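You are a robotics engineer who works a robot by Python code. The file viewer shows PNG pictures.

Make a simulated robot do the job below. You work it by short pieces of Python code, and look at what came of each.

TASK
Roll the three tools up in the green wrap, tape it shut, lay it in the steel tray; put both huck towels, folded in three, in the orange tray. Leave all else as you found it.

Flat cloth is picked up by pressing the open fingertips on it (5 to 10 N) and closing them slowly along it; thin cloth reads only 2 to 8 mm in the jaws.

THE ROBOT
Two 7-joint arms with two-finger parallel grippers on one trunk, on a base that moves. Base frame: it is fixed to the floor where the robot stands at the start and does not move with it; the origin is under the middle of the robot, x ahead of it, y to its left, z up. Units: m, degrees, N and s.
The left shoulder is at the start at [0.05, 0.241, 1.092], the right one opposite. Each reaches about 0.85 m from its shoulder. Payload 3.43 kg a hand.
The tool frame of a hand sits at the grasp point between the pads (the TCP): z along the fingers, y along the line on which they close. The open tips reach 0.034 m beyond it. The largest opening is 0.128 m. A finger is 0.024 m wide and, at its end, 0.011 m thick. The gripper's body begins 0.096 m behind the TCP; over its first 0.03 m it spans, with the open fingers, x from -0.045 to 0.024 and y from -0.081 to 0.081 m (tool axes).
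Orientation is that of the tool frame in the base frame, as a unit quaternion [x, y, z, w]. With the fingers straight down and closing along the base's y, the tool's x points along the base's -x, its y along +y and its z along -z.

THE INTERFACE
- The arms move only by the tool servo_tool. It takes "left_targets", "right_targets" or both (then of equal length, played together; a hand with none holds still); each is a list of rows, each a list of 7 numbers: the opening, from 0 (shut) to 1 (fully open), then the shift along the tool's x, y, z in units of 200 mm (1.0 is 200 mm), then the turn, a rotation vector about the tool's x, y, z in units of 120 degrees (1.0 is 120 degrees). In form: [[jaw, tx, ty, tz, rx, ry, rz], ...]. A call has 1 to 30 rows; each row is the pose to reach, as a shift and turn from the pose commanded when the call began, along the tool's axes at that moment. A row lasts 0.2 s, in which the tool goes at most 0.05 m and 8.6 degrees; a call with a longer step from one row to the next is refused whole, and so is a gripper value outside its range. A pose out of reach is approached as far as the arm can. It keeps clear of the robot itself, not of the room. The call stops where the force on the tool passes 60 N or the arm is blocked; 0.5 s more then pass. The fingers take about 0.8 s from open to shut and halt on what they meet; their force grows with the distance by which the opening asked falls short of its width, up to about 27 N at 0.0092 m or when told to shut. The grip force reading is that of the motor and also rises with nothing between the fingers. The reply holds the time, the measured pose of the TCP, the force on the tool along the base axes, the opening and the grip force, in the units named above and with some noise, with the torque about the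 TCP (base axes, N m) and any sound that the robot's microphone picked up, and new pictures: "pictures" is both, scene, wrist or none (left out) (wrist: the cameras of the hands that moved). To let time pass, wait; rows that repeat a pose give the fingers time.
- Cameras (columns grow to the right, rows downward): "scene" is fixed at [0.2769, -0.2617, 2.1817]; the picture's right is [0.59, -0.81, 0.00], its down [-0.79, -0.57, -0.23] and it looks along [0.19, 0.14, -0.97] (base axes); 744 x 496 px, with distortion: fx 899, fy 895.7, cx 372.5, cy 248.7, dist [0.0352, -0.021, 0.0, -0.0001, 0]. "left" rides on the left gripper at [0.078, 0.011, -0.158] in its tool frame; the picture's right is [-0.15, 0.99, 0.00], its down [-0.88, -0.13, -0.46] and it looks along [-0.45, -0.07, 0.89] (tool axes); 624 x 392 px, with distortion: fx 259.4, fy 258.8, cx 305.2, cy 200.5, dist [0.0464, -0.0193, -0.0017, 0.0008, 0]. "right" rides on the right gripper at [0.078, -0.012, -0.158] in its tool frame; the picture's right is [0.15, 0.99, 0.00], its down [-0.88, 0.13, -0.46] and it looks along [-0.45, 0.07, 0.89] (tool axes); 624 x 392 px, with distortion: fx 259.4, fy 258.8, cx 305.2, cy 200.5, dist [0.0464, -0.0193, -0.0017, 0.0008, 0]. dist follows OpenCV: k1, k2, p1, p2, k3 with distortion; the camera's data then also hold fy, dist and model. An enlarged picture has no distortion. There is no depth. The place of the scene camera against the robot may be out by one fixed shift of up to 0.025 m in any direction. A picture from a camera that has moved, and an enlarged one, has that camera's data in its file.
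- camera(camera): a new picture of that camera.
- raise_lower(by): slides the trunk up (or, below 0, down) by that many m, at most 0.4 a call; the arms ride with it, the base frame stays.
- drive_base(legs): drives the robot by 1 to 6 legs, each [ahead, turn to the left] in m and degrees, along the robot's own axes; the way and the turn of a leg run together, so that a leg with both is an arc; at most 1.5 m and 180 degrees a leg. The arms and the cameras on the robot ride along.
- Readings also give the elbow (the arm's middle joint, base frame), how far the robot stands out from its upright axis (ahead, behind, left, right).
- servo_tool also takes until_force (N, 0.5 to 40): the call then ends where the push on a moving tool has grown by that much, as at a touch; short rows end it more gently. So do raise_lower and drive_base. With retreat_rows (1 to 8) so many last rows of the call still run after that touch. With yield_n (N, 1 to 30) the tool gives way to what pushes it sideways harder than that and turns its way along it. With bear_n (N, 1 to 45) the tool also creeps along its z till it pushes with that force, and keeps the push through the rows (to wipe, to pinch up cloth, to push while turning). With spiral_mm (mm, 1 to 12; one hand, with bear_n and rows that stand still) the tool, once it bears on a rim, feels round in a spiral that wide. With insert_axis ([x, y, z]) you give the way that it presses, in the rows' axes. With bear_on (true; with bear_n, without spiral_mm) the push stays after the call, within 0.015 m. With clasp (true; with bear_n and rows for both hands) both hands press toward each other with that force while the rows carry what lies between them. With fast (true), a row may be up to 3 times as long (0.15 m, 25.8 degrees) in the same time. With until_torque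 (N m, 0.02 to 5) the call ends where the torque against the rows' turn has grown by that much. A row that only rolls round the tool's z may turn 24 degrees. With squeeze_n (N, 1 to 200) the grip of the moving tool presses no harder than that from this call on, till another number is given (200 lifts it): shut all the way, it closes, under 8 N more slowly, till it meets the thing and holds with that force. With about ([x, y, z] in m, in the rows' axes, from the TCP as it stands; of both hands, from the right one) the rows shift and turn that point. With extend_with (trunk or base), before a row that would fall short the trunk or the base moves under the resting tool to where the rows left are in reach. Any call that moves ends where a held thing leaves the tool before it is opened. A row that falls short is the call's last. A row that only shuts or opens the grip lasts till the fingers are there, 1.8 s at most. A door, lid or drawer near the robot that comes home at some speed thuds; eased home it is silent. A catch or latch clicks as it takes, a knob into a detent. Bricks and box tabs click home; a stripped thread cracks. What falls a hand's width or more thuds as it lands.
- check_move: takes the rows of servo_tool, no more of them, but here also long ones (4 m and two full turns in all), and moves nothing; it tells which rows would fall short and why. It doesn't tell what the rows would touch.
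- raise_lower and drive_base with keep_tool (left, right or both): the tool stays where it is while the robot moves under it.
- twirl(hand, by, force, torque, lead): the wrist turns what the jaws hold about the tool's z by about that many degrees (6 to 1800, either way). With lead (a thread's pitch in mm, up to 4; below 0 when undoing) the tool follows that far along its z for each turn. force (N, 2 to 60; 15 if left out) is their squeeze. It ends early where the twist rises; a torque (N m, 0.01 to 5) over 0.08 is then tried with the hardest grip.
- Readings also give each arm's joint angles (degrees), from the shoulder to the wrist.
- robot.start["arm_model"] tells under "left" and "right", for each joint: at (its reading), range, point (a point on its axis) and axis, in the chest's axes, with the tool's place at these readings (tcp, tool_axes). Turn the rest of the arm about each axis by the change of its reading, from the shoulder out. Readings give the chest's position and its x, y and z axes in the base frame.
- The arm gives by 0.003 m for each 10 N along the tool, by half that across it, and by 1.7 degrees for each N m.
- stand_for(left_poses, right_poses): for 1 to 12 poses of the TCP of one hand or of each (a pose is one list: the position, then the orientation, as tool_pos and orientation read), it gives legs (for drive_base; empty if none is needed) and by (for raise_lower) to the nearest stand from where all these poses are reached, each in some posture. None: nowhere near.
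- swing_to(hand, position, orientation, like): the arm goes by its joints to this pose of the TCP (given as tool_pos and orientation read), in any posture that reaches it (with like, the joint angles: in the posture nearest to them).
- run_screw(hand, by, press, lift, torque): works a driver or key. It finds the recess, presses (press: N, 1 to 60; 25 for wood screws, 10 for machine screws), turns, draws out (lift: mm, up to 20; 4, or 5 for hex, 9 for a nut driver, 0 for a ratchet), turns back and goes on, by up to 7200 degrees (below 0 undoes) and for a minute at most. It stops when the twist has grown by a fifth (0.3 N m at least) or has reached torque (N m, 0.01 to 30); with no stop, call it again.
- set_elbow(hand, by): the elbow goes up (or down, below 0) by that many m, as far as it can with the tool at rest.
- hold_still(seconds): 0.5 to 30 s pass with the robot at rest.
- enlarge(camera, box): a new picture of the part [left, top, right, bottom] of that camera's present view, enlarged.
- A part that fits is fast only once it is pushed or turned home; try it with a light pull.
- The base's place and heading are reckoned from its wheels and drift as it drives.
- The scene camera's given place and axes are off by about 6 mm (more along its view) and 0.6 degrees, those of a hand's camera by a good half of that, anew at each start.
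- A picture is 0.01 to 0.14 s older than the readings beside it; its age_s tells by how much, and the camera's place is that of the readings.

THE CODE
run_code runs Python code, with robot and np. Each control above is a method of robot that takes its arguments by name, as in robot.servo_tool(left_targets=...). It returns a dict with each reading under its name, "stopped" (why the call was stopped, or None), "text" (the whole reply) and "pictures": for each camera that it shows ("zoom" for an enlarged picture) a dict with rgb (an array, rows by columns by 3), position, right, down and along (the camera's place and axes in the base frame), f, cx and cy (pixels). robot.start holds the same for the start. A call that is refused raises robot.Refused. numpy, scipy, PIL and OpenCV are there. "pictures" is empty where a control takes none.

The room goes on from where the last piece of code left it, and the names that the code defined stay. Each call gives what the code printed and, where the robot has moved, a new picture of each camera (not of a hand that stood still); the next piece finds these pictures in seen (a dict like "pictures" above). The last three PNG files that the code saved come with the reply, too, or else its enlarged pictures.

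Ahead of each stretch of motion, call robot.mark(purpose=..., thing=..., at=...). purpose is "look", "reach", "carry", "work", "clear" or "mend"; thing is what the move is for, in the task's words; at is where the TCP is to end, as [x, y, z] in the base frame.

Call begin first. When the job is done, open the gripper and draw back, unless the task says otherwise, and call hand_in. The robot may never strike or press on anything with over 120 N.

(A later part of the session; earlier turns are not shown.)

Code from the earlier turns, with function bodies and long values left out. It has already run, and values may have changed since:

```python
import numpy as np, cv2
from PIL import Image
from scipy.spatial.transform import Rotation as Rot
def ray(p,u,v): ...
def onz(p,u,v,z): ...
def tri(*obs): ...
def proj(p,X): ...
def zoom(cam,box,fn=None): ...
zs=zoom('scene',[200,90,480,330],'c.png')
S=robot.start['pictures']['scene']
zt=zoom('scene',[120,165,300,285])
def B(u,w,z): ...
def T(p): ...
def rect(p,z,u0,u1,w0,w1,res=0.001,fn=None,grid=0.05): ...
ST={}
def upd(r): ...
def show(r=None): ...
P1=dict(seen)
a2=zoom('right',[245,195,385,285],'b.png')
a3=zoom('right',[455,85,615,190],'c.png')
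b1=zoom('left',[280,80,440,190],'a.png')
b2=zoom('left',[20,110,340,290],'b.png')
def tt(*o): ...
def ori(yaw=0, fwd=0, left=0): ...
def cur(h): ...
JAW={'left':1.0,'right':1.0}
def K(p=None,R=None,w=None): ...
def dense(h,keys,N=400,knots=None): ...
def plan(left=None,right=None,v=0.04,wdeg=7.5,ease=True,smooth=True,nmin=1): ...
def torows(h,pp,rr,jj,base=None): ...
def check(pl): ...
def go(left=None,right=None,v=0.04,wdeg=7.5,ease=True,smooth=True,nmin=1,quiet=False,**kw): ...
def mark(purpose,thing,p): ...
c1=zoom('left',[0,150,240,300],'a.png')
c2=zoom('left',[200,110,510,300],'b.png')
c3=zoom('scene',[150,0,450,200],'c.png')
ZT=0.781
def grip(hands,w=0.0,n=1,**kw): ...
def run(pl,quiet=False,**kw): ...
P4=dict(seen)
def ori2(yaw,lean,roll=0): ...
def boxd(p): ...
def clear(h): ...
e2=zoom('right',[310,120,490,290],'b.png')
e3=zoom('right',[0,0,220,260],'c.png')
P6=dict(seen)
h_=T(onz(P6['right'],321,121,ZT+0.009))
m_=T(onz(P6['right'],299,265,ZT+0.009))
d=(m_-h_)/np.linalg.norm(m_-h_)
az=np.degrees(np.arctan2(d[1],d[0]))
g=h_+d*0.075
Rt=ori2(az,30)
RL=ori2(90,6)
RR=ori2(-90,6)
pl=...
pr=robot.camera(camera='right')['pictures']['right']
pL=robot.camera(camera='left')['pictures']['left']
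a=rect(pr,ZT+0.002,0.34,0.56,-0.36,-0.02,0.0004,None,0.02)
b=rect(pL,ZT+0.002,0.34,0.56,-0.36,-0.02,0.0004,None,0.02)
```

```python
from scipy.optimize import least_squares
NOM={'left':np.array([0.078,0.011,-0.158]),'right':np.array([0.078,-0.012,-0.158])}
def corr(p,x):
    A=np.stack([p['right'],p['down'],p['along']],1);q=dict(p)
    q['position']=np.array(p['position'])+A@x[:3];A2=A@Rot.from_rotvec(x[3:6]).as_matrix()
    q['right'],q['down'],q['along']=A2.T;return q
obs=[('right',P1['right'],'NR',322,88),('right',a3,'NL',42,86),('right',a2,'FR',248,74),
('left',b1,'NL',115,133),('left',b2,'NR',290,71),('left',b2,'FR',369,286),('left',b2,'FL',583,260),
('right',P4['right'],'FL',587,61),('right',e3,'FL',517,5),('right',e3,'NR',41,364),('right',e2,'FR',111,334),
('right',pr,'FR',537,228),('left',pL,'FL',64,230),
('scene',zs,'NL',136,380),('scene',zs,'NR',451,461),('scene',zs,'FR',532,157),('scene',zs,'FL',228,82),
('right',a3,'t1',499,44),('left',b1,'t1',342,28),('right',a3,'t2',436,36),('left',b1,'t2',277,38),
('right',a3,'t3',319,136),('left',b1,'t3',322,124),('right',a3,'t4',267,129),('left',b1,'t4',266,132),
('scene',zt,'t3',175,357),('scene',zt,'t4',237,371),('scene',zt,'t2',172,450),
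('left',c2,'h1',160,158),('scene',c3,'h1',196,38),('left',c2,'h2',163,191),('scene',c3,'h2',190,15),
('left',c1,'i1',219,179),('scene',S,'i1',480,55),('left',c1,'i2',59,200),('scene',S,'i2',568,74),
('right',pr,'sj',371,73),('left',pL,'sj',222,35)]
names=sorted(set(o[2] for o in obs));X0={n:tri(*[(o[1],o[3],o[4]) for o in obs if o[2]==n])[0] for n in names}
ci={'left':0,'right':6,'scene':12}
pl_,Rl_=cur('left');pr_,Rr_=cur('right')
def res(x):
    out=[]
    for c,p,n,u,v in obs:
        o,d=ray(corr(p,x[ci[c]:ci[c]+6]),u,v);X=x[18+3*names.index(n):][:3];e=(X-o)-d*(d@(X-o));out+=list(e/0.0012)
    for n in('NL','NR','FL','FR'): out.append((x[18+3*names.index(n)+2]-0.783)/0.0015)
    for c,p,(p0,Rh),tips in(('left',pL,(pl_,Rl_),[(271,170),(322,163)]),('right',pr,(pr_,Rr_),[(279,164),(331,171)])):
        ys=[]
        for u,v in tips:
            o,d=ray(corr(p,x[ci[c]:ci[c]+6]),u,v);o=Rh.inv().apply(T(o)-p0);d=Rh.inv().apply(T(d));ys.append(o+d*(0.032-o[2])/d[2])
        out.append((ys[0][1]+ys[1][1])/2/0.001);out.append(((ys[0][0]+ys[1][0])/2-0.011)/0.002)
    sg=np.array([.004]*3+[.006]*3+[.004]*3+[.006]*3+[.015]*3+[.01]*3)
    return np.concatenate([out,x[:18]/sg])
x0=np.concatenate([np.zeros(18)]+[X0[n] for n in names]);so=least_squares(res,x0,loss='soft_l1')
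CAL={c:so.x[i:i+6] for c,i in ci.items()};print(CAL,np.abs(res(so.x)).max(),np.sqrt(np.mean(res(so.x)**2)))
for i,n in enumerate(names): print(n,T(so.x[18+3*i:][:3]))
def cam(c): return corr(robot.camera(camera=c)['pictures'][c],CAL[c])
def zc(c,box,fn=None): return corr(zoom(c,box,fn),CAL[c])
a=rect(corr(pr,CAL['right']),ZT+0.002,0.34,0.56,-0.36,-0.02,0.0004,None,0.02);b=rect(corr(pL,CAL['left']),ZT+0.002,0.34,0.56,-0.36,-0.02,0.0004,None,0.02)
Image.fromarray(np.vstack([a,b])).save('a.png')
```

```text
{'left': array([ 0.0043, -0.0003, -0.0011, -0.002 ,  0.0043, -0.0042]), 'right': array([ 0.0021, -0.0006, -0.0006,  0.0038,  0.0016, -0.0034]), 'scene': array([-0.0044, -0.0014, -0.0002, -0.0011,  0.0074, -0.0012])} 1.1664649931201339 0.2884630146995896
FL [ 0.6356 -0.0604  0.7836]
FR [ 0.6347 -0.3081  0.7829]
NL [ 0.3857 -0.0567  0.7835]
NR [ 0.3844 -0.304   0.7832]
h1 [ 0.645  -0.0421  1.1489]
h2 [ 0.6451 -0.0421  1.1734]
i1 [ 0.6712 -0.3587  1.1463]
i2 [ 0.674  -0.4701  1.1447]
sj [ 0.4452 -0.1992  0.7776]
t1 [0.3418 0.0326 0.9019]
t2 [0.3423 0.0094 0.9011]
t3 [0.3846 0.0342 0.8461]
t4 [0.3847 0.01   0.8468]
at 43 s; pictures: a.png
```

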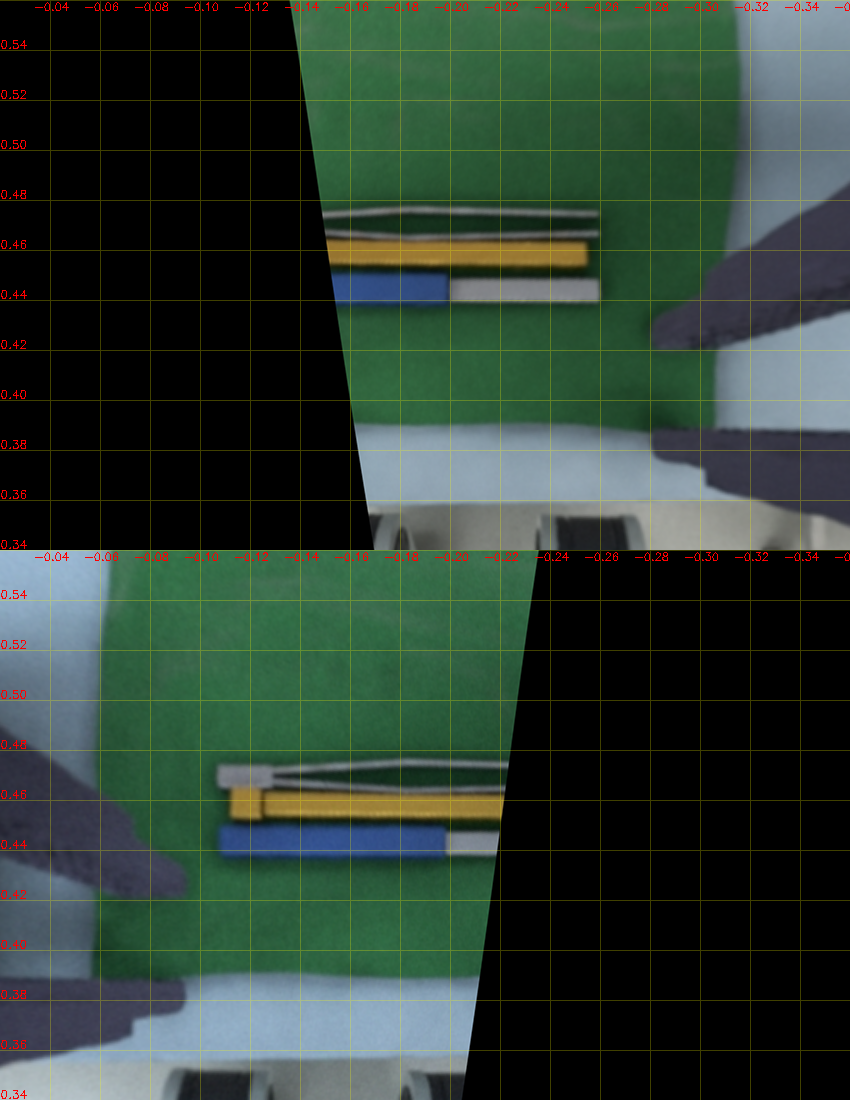

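```python
def pinch(hands,force=7,pre=3,step=0.0045,shift=None):
    if isinstance(hands,str): hands=[hands]
    a={};n=int(max(np.ceil(JAW[h]*0.128/step) for h in hands))
    for h in hands:
        js=list(np.full(pre,JAW[h]))+list(np.linspace(JAW[h],0,n+1)[1:])+[0,0]
        fr=[0]*pre+list(np.arange(1,n+1)/n)+[1,1]
        s=np.zeros(3) if shift is None or h not in shift else cur(h)[1].inv().apply(shift[h])/0.2
        a[h+'_targets']=[[float(j)]+[float(x) for x in s*f]+[0,0,0] for j,f in zip(js,fr)];JAW[h]=0.0
    r=upd(robot.servo_tool(**a,bear_n=force,squeeze_n=200))
    extra=[l for l in r['text'].split('\n') if not l.startswith(('left_','right_','time','trunk travel','robot x','stands out','chest','left joints','right joints'))]
    if extra: print('  >>',extra)
    show();return r
mark('reach','the near edge of the green wrap',[0.405,-0.289,0.818])
go(left=[K([0.405,-0.078,0.8205],RL,0.028)],right=[K([0.405,-0.289,0.8205],RR,0.028)],v=0.012,quiet=True)
r=pinch(['left','right'])
```

```text
left T=[ 0.4056 -0.079   0.8159] x=[ 0.   -0.99  0.1 ] z=[ 0.01 -0.1  -0.99] w=0.0022 ff=27.3 F=[ 0.1 -0.1  8.5] J=[115.2, 29.6, -124.9, 131.9, -88.1, 54.0, 5.9] elbow=[0.41 0.2  1.2 ]
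right T=[ 0.4052 -0.2877  0.8163] x=[-0.    0.99  0.11] z=[ 0.    0.11 -0.99] w=0.0018 ff=26.8 F=[-0.8  1.4  7.6] J=[104.1, 39.3, -114.1, 133.0, -92.6, 65.4, 1.4] elbow=[ 0.39 -0.6   1.15]
t=57.5 stopped=None chest=[ 0.0985 -0.1726  1.0928]
at 58 s; pictures: scene, right, left
```

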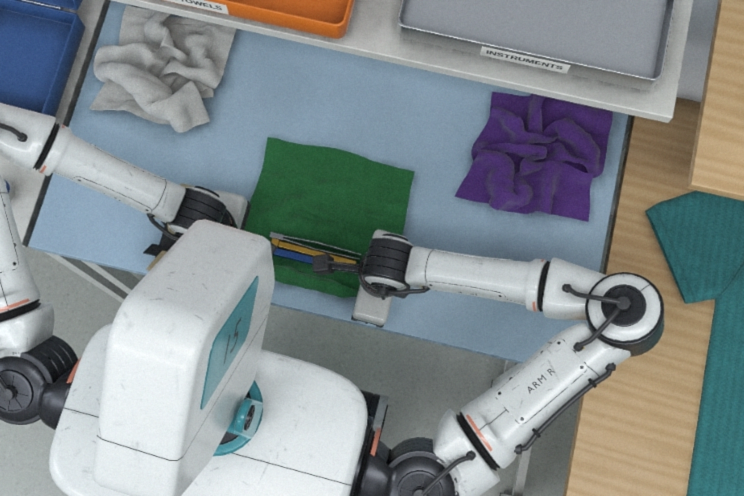

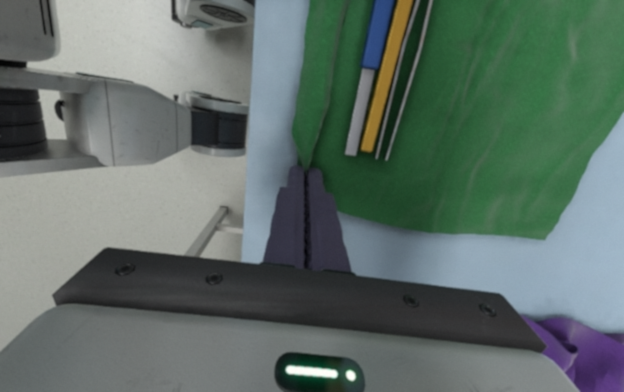

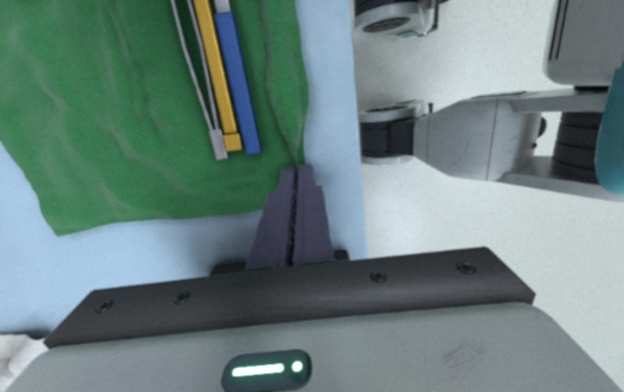

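```python
ZT=0.780
def both(z,u0,u1,w0,w1,res=0.0004,fn='a.png',grid=0.02,horiz=False):
    a=rect(cam('right'),z,u0,u1,w0,w1,res,None,grid);b=rect(cam('left'),z,u0,u1,w0,w1,res,None,grid)
    Image.fromarray(np.hstack([b,a]) if horiz else np.vstack([a,b])).save(fn)
both(ZT+0.01,0.34,0.52,-0.36,-0.02)
zoom('right',[250,0,450,220],'b.png');zoom('left',[160,0,360,220],'c.png');
```

```text
at 58 s; pictures: a.png, b.png, c.png
```

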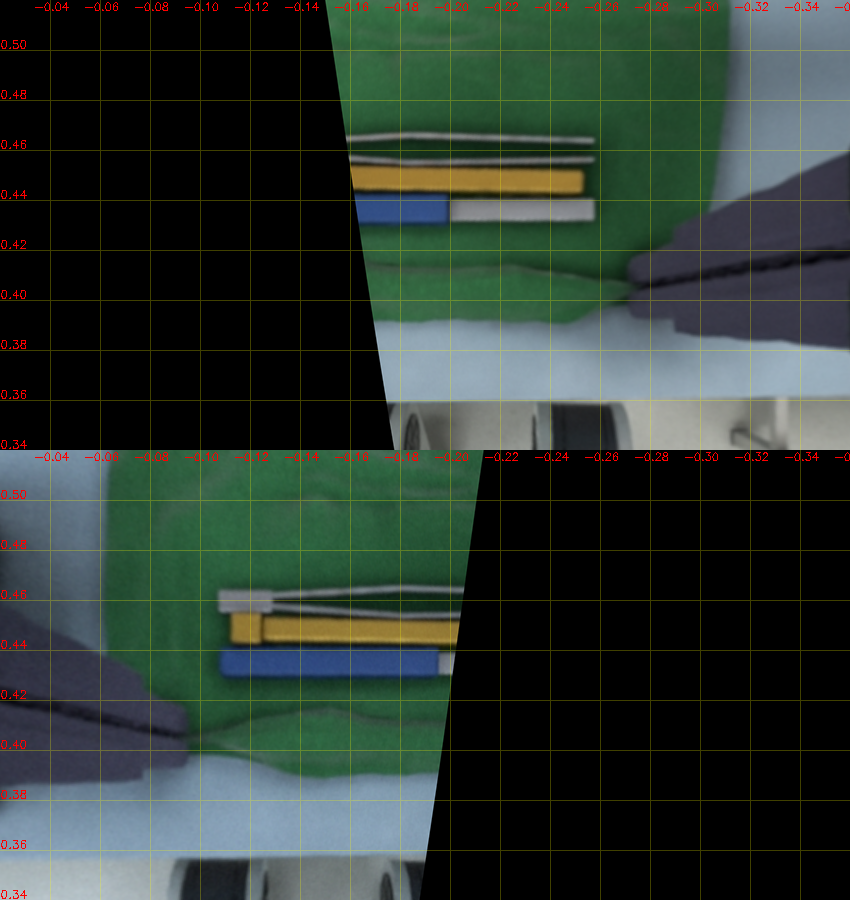

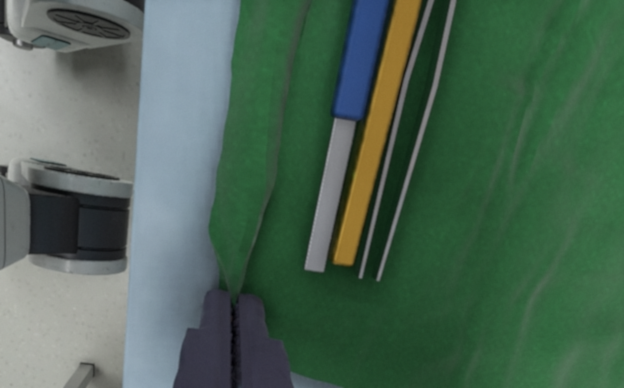

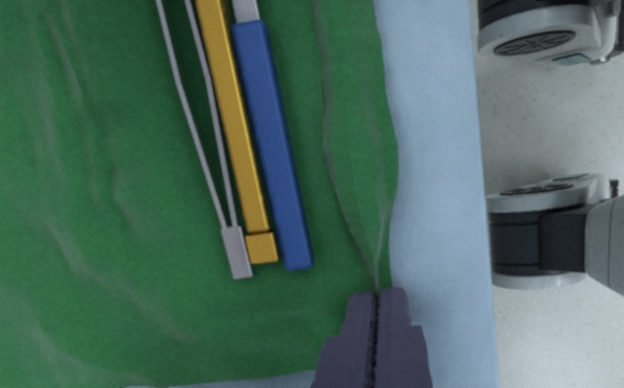

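```python
def fw(a,R): return Rot.from_euler('y',-a,degrees=True)*R
def KT(tip,R,w=None): return K(np.array(tip,float)-R.apply([0,0,0.034]),R,w)
def tip(h): p,R=cur(h);return p+R.apply([0,0,0.034])
wl,wr=tip('left')[1],tip('right')[1];print(tip('left'),tip('right'))
arc=[(0.409,0.796,-8),(0.422,0.807,-20),(0.438,0.807,-32),(0.452,0.798,-45)]
pl=plan(left=[KT([u,wl+0.002,z],fw(a,RL)) for u,z,a in arc],right=[KT([u,wr-0.002,z],fw(a,RR)) for u,z,a in arc],v=0.012,wdeg=5)
check(pl);
```

```text
[ 0.4059 -0.0824  0.7821] [ 0.4053 -0.284   0.7825]
rows 11 check: every row is in reach
at 58 s; pictures: scene
```

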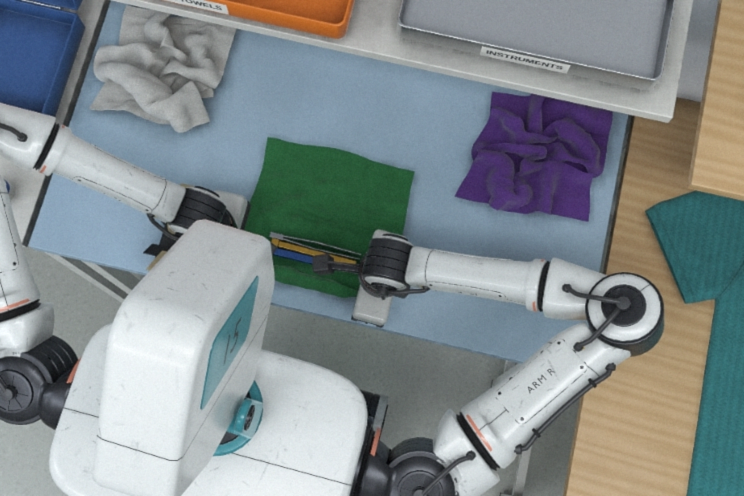

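```python
pl=plan(left=[KT([u,wl+0.002,z+0.002],fw(a,RL)) for u,z,a in arc],right=[KT([u,wr-0.002,z+0.002],fw(a,RR)) for u,z,a in arc],v=0.012,wdeg=5)
mark('work','the green wrap',pl['right'][0][-1])
r=run(pl);clear('left');clear('right');print(tip('left'),tip('right'))
zoom('right',[200,0,420,220],'b.png');zoom('left',[190,0,410,220],'c.png');
```

```text
left T=[ 0.4749 -0.0773  0.8219] x=[ 0.07 -0.99  0.09] z=[-0.71 -0.11 -0.7 ] w=0.0022 ff=27.0 F=[-0.4 -4.5  0.7] J=[92.4, 19.5, -115.0, 72.2, -41.5, 94.1, -43.6] elbow=[0.45 0.15 1.1 ]
right T=[ 0.4756 -0.2887  0.8219] x=[0.07 0.99 0.08] z=[-0.7  0.1 -0.7] w=0.0018 ff=27.1 F=[1.5 1.  0.8] J=[88.3, 22.4, -107.5, 72.5, -48.5, 98.5, -41.7] elbow=[ 0.44 -0.52  1.08]
t=60.2 stopped=None chest=[ 0.099  -0.1725  1.0927]
left wrist [ 0.6421 -0.0508  0.9863] forearm axis to shelf 0.115 camera to shelf 0.190
right wrist [ 0.6418 -0.3131  0.9877] forearm axis to shelf 0.121 camera to shelf 0.190
[ 0.4508 -0.0812  0.7982] [ 0.4516 -0.2852  0.798 ]
at 60 s; pictures: scene, right, left, b.png, c.png
```

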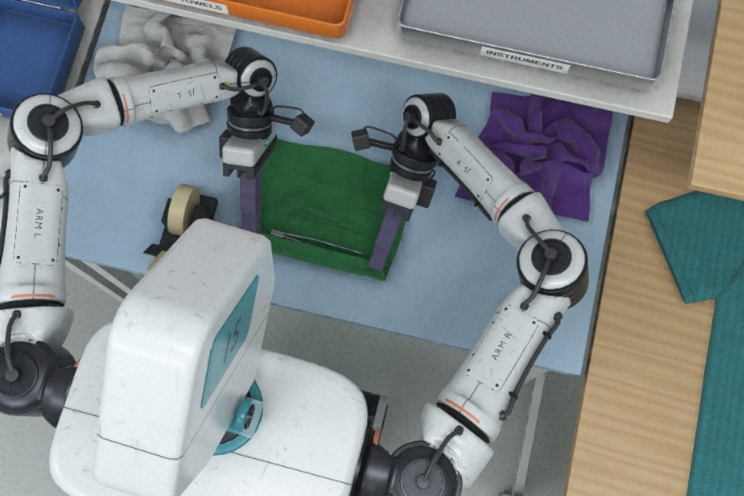

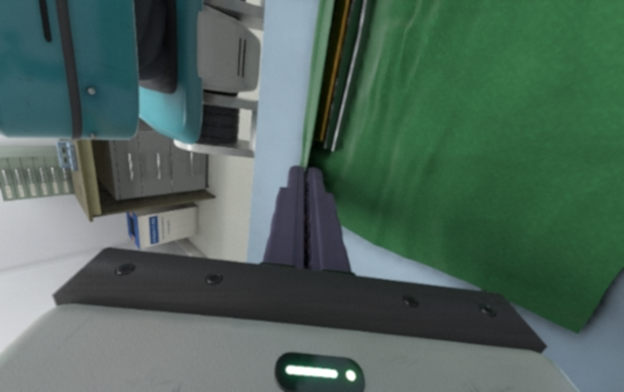

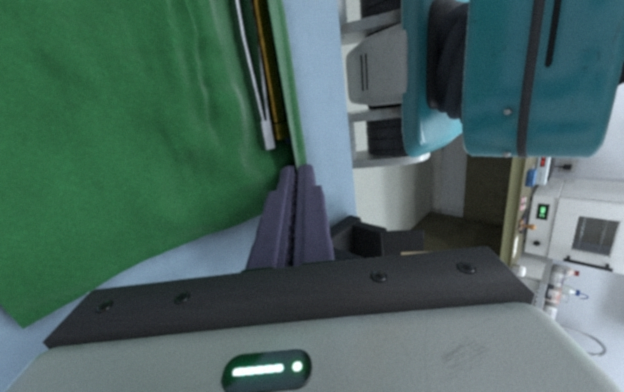

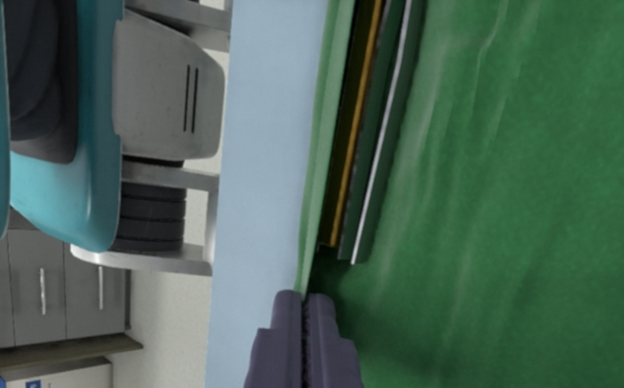

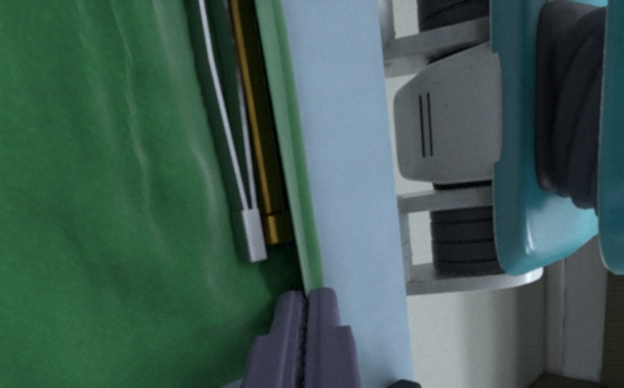

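```python
s=zc('scene',[250,190,410,300],'a.png')
rect(s,ZT+0.012,0.38,0.54,-0.34,-0.04,0.0004,'b.png',0.02)
both(ZT+0.011,0.40,0.68,-0.36,-0.02,0.0006,'c.png',horiz=True)
```

```text
at 60 s; pictures: a.png, b.png, c.png
```

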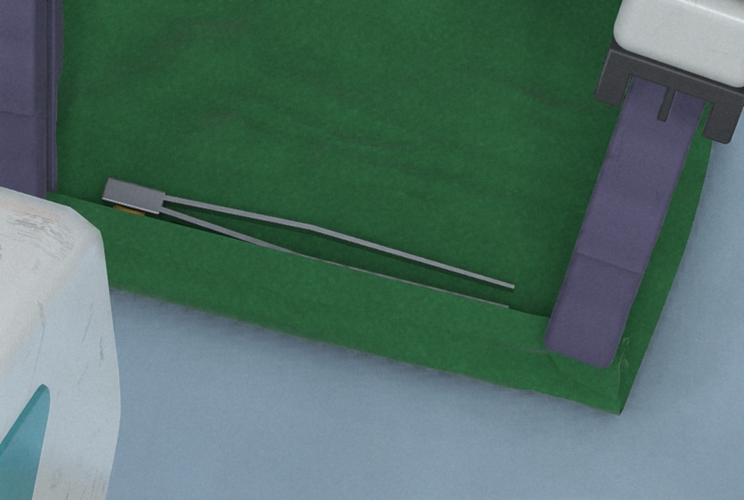

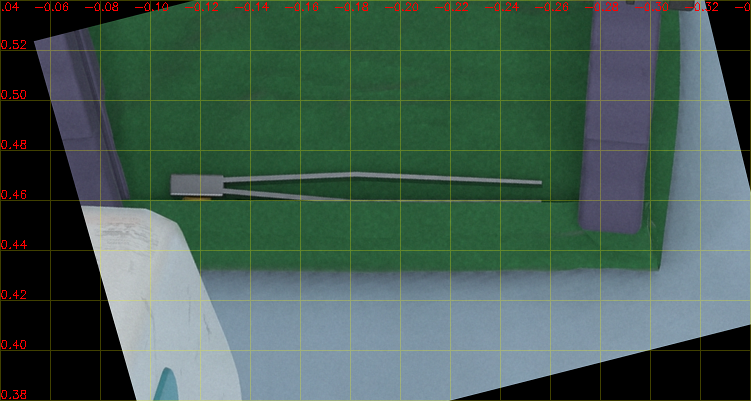

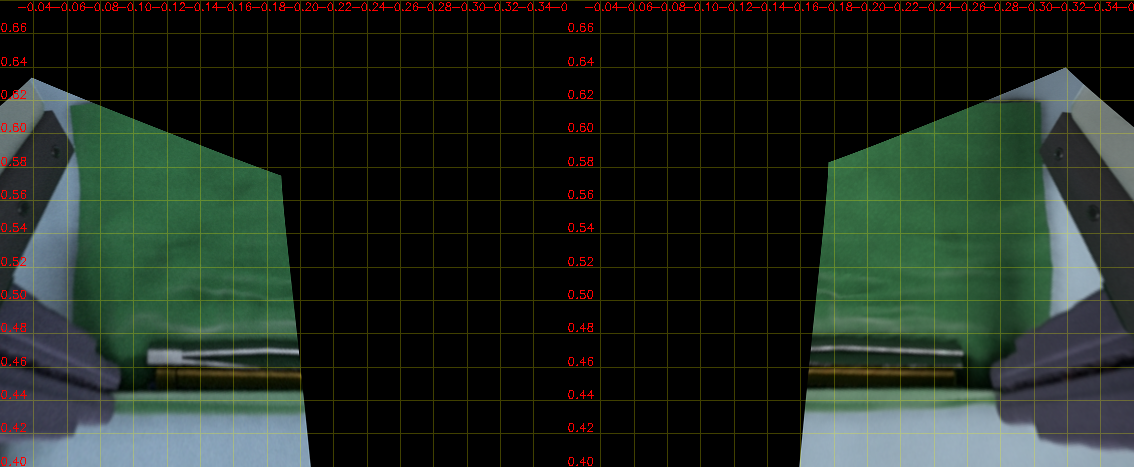

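```python
mark('clear','the green wrap',[0.52,-0.289,0.84])
grip(['left','right'],0.012)
mark('reach','the far edge of the green wrap',[0.58,-0.289,0.835])
path=[(0.470,0.799,-45,0.012),(0.495,0.803,-40,0.016),(0.545,0.806,-18,0.024),(0.578,0.802,0,0.024)]
pl=plan(left=[KT([u,-0.081,z],fw(a,RL),w) for u,z,a,w in path],right=[KT([u,-0.286,z],fw(a,RR),w) for u,z,a,w in path],v=0.02,wdeg=6)
r=run(pl);clear('left');clear('right')
both(ZT+0.002,0.40,0.68,-0.36,-0.02,0.0006,'c.png',horiz=True)
```

```text
left T=[ 0.5777 -0.0777  0.836 ] x=[ 0.   -0.99  0.11] z=[ 0.01 -0.11 -0.99] w=0.0241 ff=0.0 F=[-0.6 -0.2 -0.5] J=[109.8, 25.3, -121.1, 94.7, -69.6, 61.9, -29.9] elbow=[0.43 0.18 1.18]
right T=[ 0.5785 -0.2898  0.8365] x=[-0.    0.99  0.1 ] z=[ 0.    0.1  -0.99] w=0.0238 ff=0.1 F=[-1.5  2.2  0.6] J=[102.6, 30.4, -111.1, 94.7, -76.9, 69.6, -30.6] elbow=[ 0.42 -0.56  1.15]
t=63.4 stopped=None chest=[ 0.0992 -0.1724  1.0931]
left wrist [ 0.5765 -0.0523  1.0706] forearm axis to shelf 0.078 camera to shelf 0.135
right wrist [ 0.5782 -0.3139  1.0713] forearm axis to shelf 0.076 camera to shelf 0.135
at 63 s; pictures: scene, right, left, c.png
```

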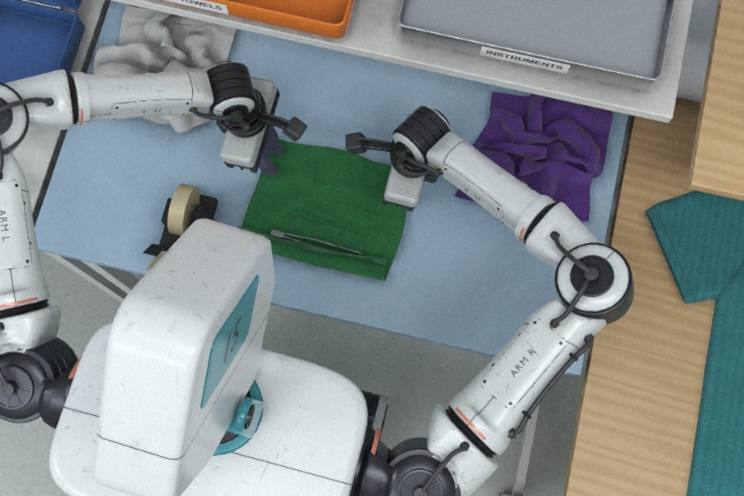

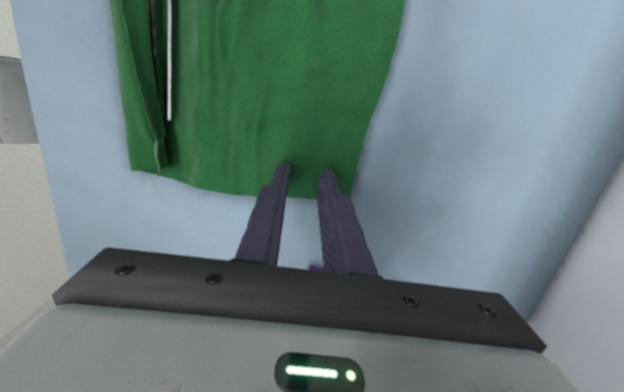

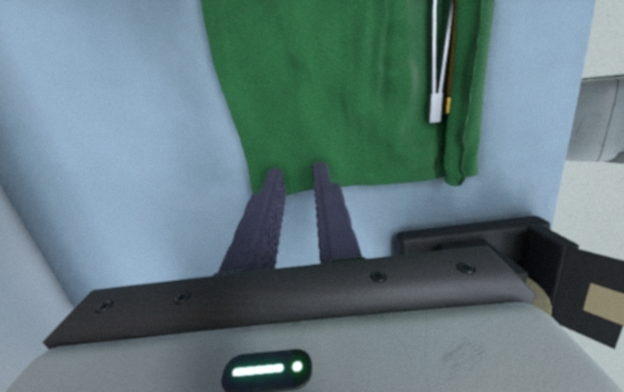

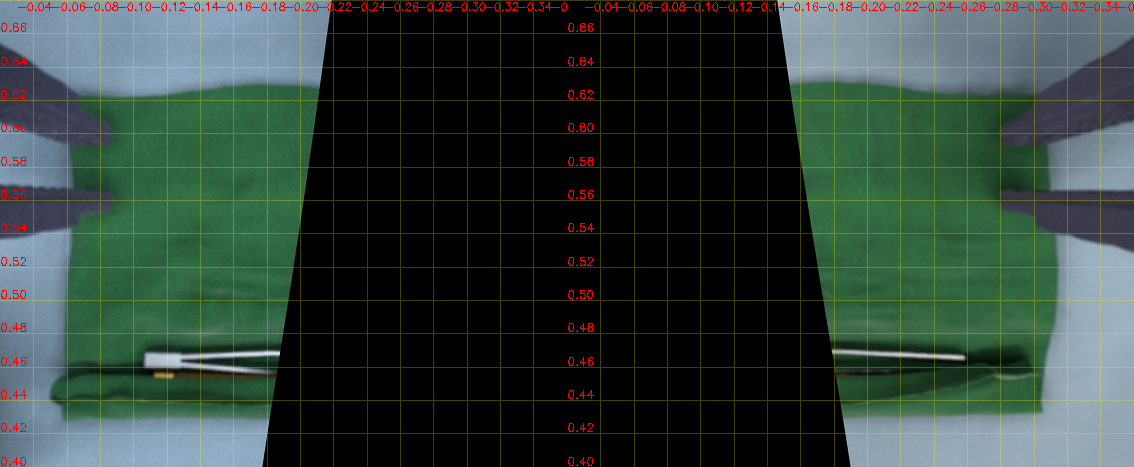

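```python
s=zc('scene',[250,190,410,300],'a.png')
zoom('right',[60,0,260,190],'b.png');zoom('left',[370,0,570,200],'c.png');
```

```text
at 63 s; pictures: a.png, b.png, c.png
```

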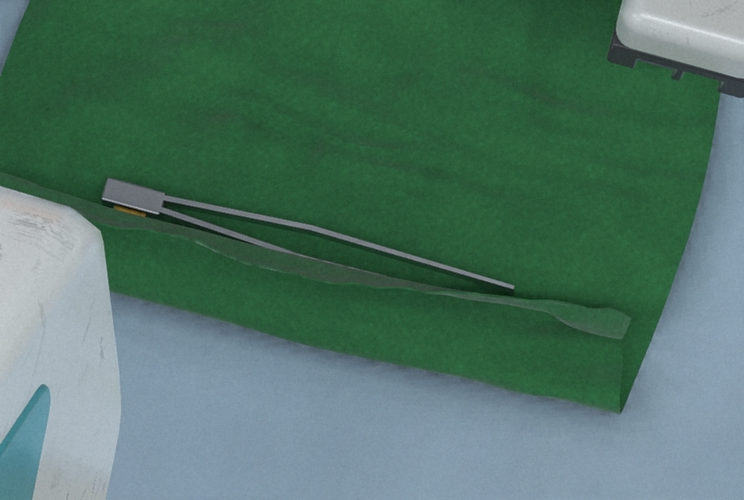

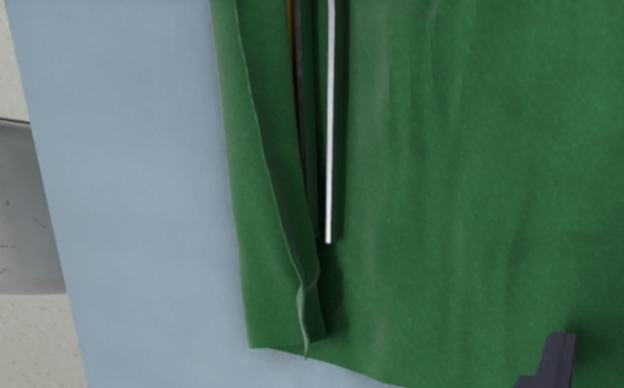

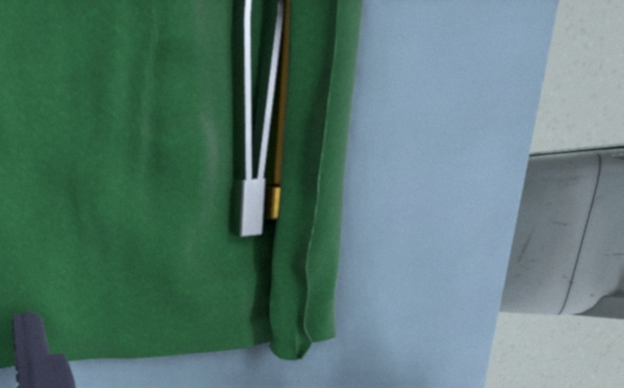

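```python
mark('reach','the far edge of the green wrap',[0.607,-0.289,0.817])
go(left=[KT([0.602,-0.084,0.794],RL,0.022),KT([0.607,-0.084,0.7855],RL)],right=[KT([0.602,-0.285,0.794],RR,0.022),KT([0.607,-0.285,0.7855],RR)],v=0.015,quiet=True)
r=pinch(['left','right'],step=0.0056);clear('left');clear('right')
s=zc('scene',[240,120,420,300],'a.png')
rect(s,ZT+0.011,0.40,0.66,-0.34,-0.04,0.0004,'b.png',0.02);
```

```text
left T=[ 0.6074 -0.0809  0.816 ] x=[ 0.  -1.   0.1] z=[ 0.  -0.1 -1. ] w=0.0018 ff=26.6 F=[-0.6 -0.3  7.2] J=[105.1, 21.8, -120.4, 85.3, -69.3, 62.8, -34.5] elbow=[0.44 0.16 1.16]
right T=[ 0.6068 -0.2871  0.8162] x=[-0.    0.99  0.1 ] z=[-0.    0.1  -0.99] w=0.0018 ff=27.3 F=[-0.6  1.7  7.6] J=[98.8, 26.9, -110.7, 85.9, -77.0, 69.2, -35.4] elbow=[ 0.43 -0.54  1.13]
t=72.9 stopped=None chest=[ 0.0981 -0.1725  1.0931]
left wrist [ 0.6071 -0.0578  1.0509] forearm axis to shelf 0.076 camera to shelf 0.146
right wrist [ 0.6068 -0.3116  1.0509] forearm axis to shelf 0.078 camera to shelf 0.146
at 73 s; pictures: scene, right, left, a.png, b.png
```

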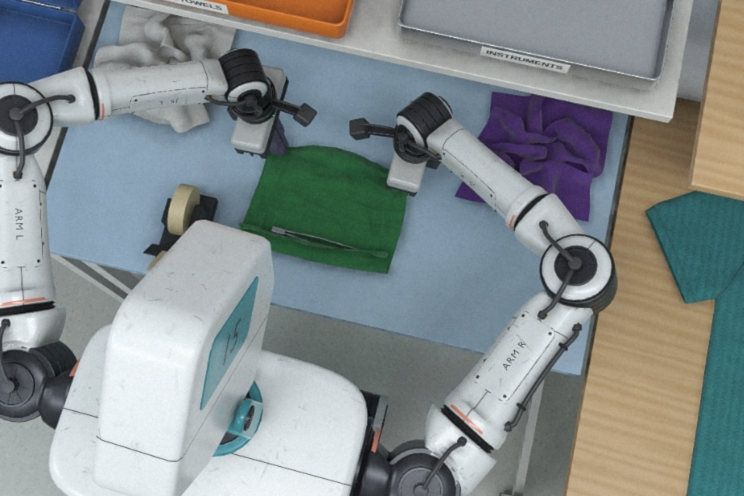

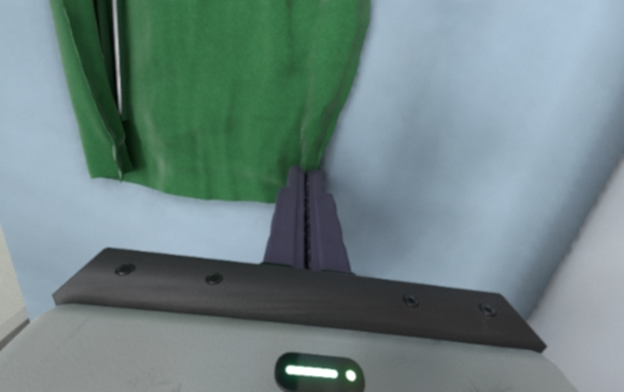

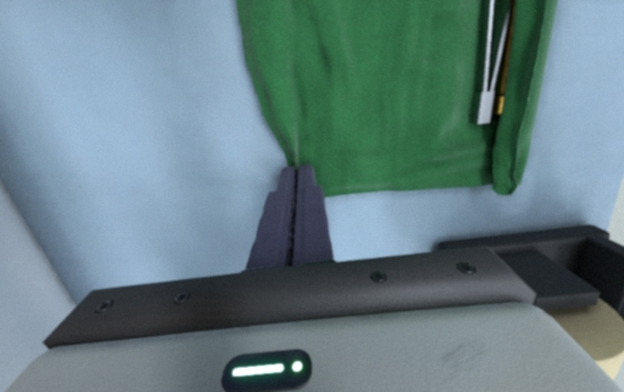

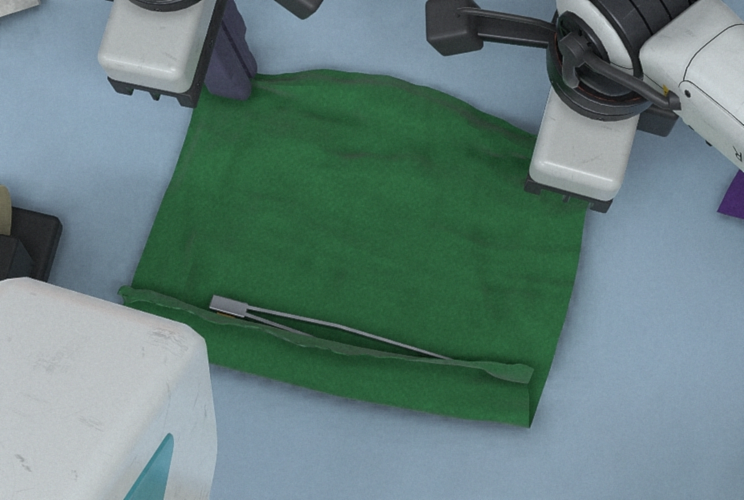

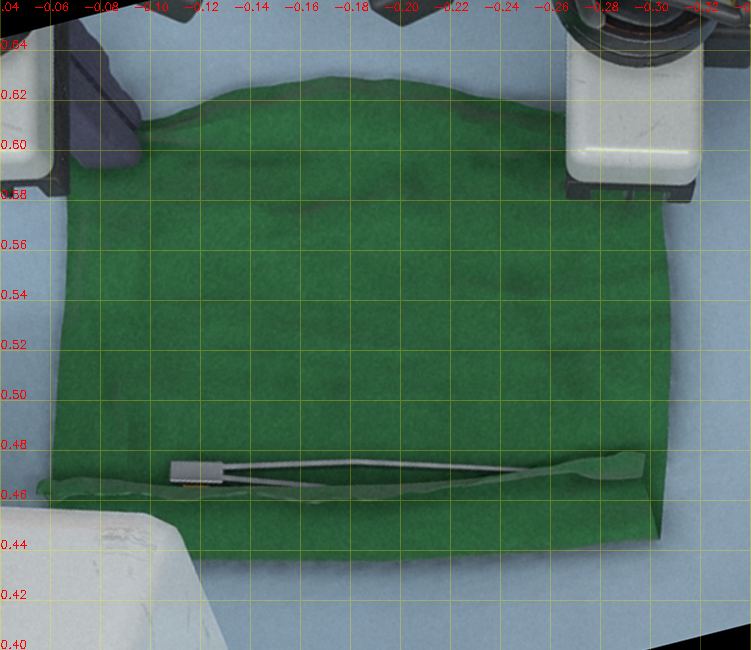

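```python
arc=[(0.592,0.808,7),(0.545,0.850,17),(0.48,0.866,20),(0.42,0.848,15),(0.385,0.818,9),(0.362,0.796,5)]
pl=plan(left=[KT([u,-0.082,z],fw(a,RL)) for u,z,a in arc],right=[KT([u,-0.286,z],fw(a,RR)) for u,z,a in arc],v=0.022,wdeg=5)
c=check(pl)
if 'every row' in c['text']:
    mark('work','the green wrap',pl['right'][0][-1])
    r=run(pl);print(tip('left'),tip('right'))
    s=zc('scene',[230,190,410,340],'a.png')
```

```text
rows 16 check: right hand would fall short: row 13, 14, 15, 16 (row 13: joint 4 at its end (1 is at the shoulder); short by 0.022 m and 3.0 degrees; the last pose is in reach with the trunk moved by 0.05 m; with extend_with the robot looks for a place from which the rows are in reach)
at 73 s; pictures: scene
```

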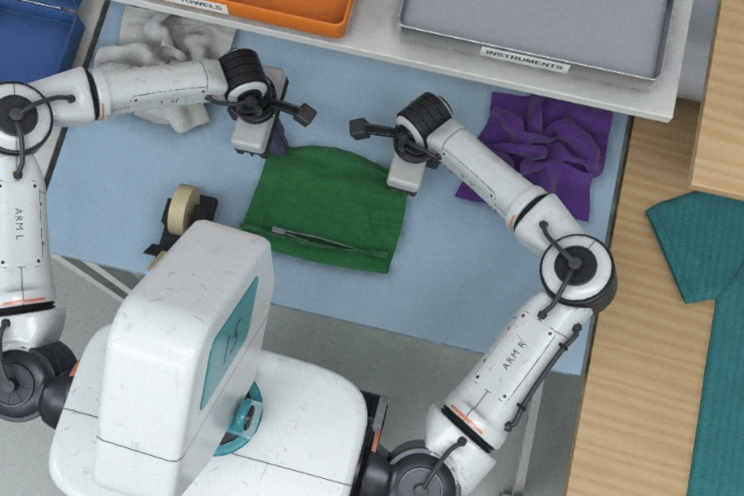

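```python
arc=[(0.592,0.808,6),(0.545,0.850,12),(0.48,0.866,10),(0.42,0.848,4),(0.385,0.818,-1),(0.362,0.796,-4)]
pl=plan(left=[KT([u,-0.082,z],fw(a,RL)) for u,z,a in arc],right=[KT([u,-0.286,z],fw(a,RR)) for u,z,a in arc],v=0.022,wdeg=5)
c=check(pl)
if 'every row' in c['text']:
    mark('work','the green wrap',pl['right'][0][-1])
    r=run(pl);print(tip('left'),tip('right'))
    s=zc('scene',[230,190,410,340],'a.png')
```

```text
rows 16 check: every row is in reach
left T=[ 0.3632 -0.0778  0.8265] x=[ 0.01 -0.99  0.11] z=[-0.06 -0.11 -0.99] w=0.0018 ff=27.0 F=[ 0.6 -1.7  0.9] J=[118.0, 29.9, -124.6, 137.4, -83.6, 52.7, 8.1] elbow=[0.4  0.21 1.21]
right T=[ 0.3634 -0.2903  0.8272] x=[0.01 0.99 0.11] z=[-0.07  0.11 -0.99] w=0.0018 ff=26.8 F=[ 0.9  3.9 -0.1] J=[107.1, 40.1, -114.8, 138.5, -87.7, 64.6, 4.2] elbow=[ 0.39 -0.6   1.16]
t=76.6 stopped=None chest=[ 0.099  -0.1724  1.0924]
[ 0.3611 -0.0816  0.7928] [ 0.3611 -0.2864  0.7935]
at 77 s; pictures: scene, right, left, a.png
```

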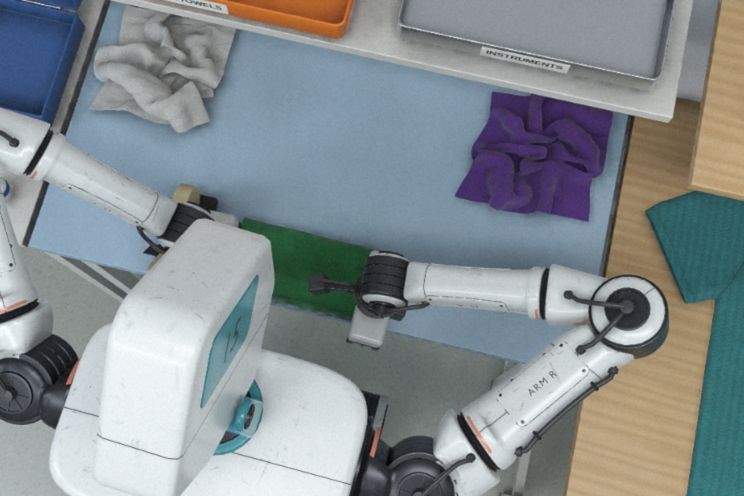

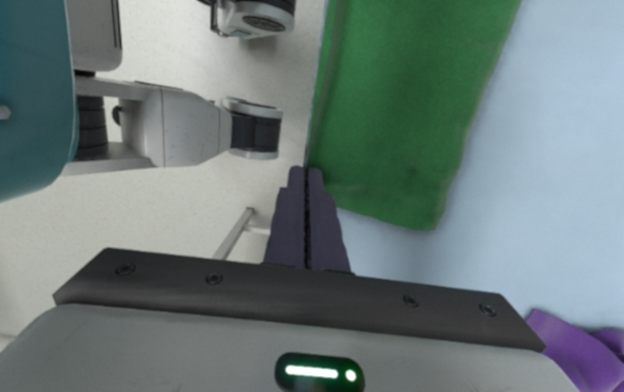

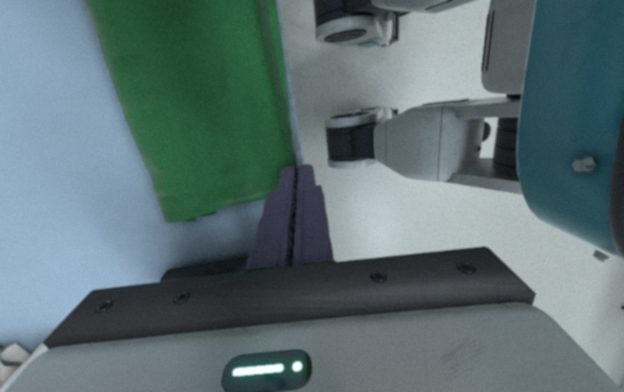

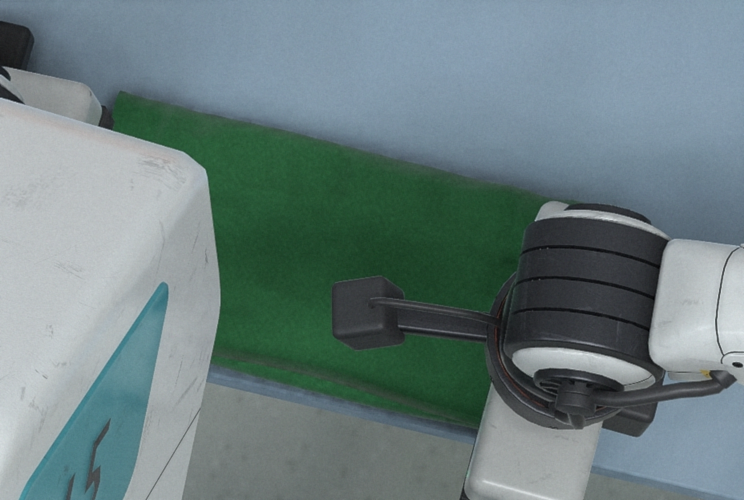

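```python
mark('clear','the green wrap',[0.36,-0.289,0.86])
grip(['left','right'],0.014)
mark('reach','the bundle in the green wrap',[0.454,-0.186,0.85])
RV=ori(-90)
pl=plan(left=[KT([0.356,-0.082,0.822],None or fw(-4,RL),0.016),KT([0.43,-0.06,0.90],ori2(90,22),0.022),K([0.50,0.01,0.94],ori2(90,55),0.022)],
        right=[KT([0.356,-0.286,0.822],fw(-4,RR),0.016),KT([0.41,-0.27,0.84],ori2(-90,3),0.045),KT([0.454,-0.186,0.822],RV,0.062)])
c=check(pl)
if 'every row' in c['text']:
    r=run(pl)
    rect(cam('right'),ZT+0.008,0.34,0.52,-0.34,-0.04,0.0004,'a.png',0.02)
    zoom('left',[200,40,440,220],'b.png')
```

```text
rows 9 check: every row is in reach
left T=[0.4996 0.0089 0.9406] x=[-0.   -0.57  0.82] z=[ 0.   -0.82 -0.57] w=0.0227 ff=0.0 F=[ 0.4  0.6 -0.4] J=[105.9, 75.4, -111.2, 112.2, -36.5, 56.5, -73.2] elbow=[0.25 0.36 1.11]
right T=[ 0.4541 -0.1854  0.8559] x=[-0.    1.    0.01] z=[-0.01  0.01 -1.  ] w=0.0605 ff=0.0 F=[-0.5  1.2  0.6] J=[107.7, 14.3, -107.6, 110.0, -77.5, 71.8, 0.4] elbow=[ 0.44 -0.47  1.18]
t=79.7 stopped=None chest=[ 0.099  -0.1724  1.0925]
at 80 s; pictures: scene, right, left, a.png, b.png
```

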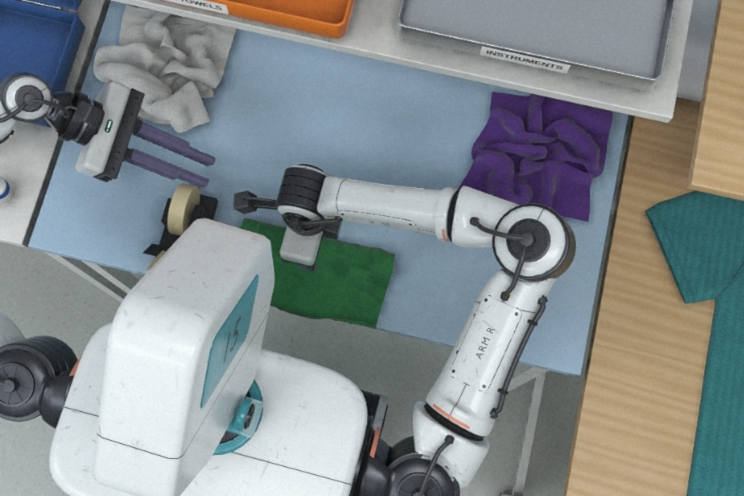

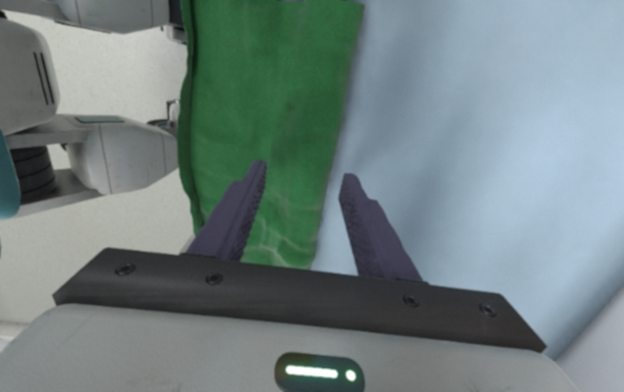

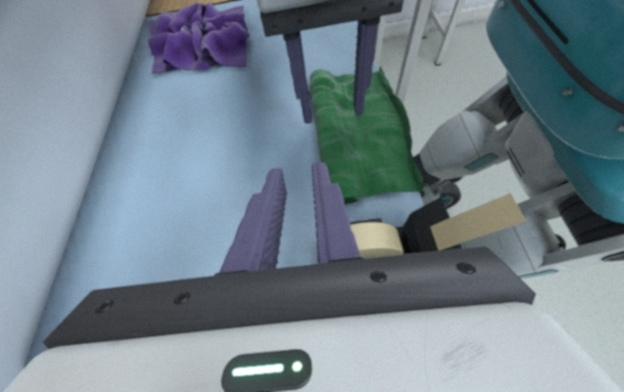

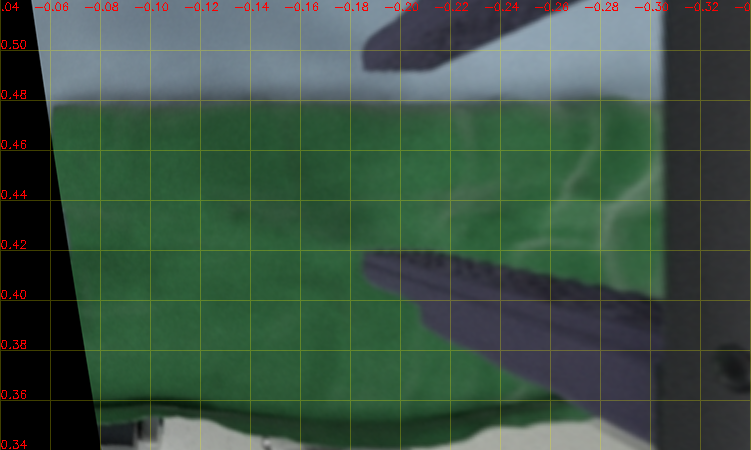

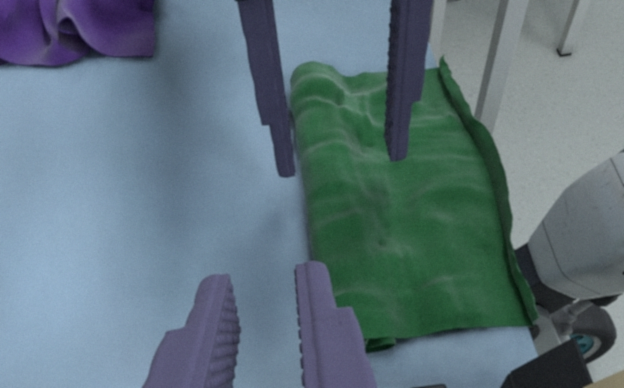

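```python
mark('reach','the bundle in the green wrap',[0.456,-0.186,0.817])
go(right=[KT([0.456,-0.184,0.7832],RV,0.059)],v=0.014,quiet=True)
print(ST['right_force'])
r=grip('right',0,squeeze_n=12);show()
zoom('left',[240,40,460,220],'b.png');
```

```text
[-1.1, -0.1, -0.4]
left T=[0.4995 0.0085 0.9406] x=[-0.   -0.58  0.82] z=[ 0.   -0.82 -0.58] w=0.0227 ff=0.1 F=[ 0.6  0.9 -0.2] J=[106.0, 75.3, -111.3, 112.3, -36.7, 56.4, -73.0] elbow=[0.25 0.36 1.11]
right T=[ 0.4561 -0.1847  0.8183] x=[ 0.  1. -0.] z=[ 0. -0. -1.] w=0.0382 ff=10.3 F=[-1.5  1.   2.9] J=[104.0, 12.6, -111.1, 109.1, -82.4, 68.9, 2.3] elbow=[ 0.45 -0.47  1.16]
t=82.8 stopped=None chest=[ 0.0989 -0.1725  1.0925]
at 83 s; pictures: scene, right, b.png
```

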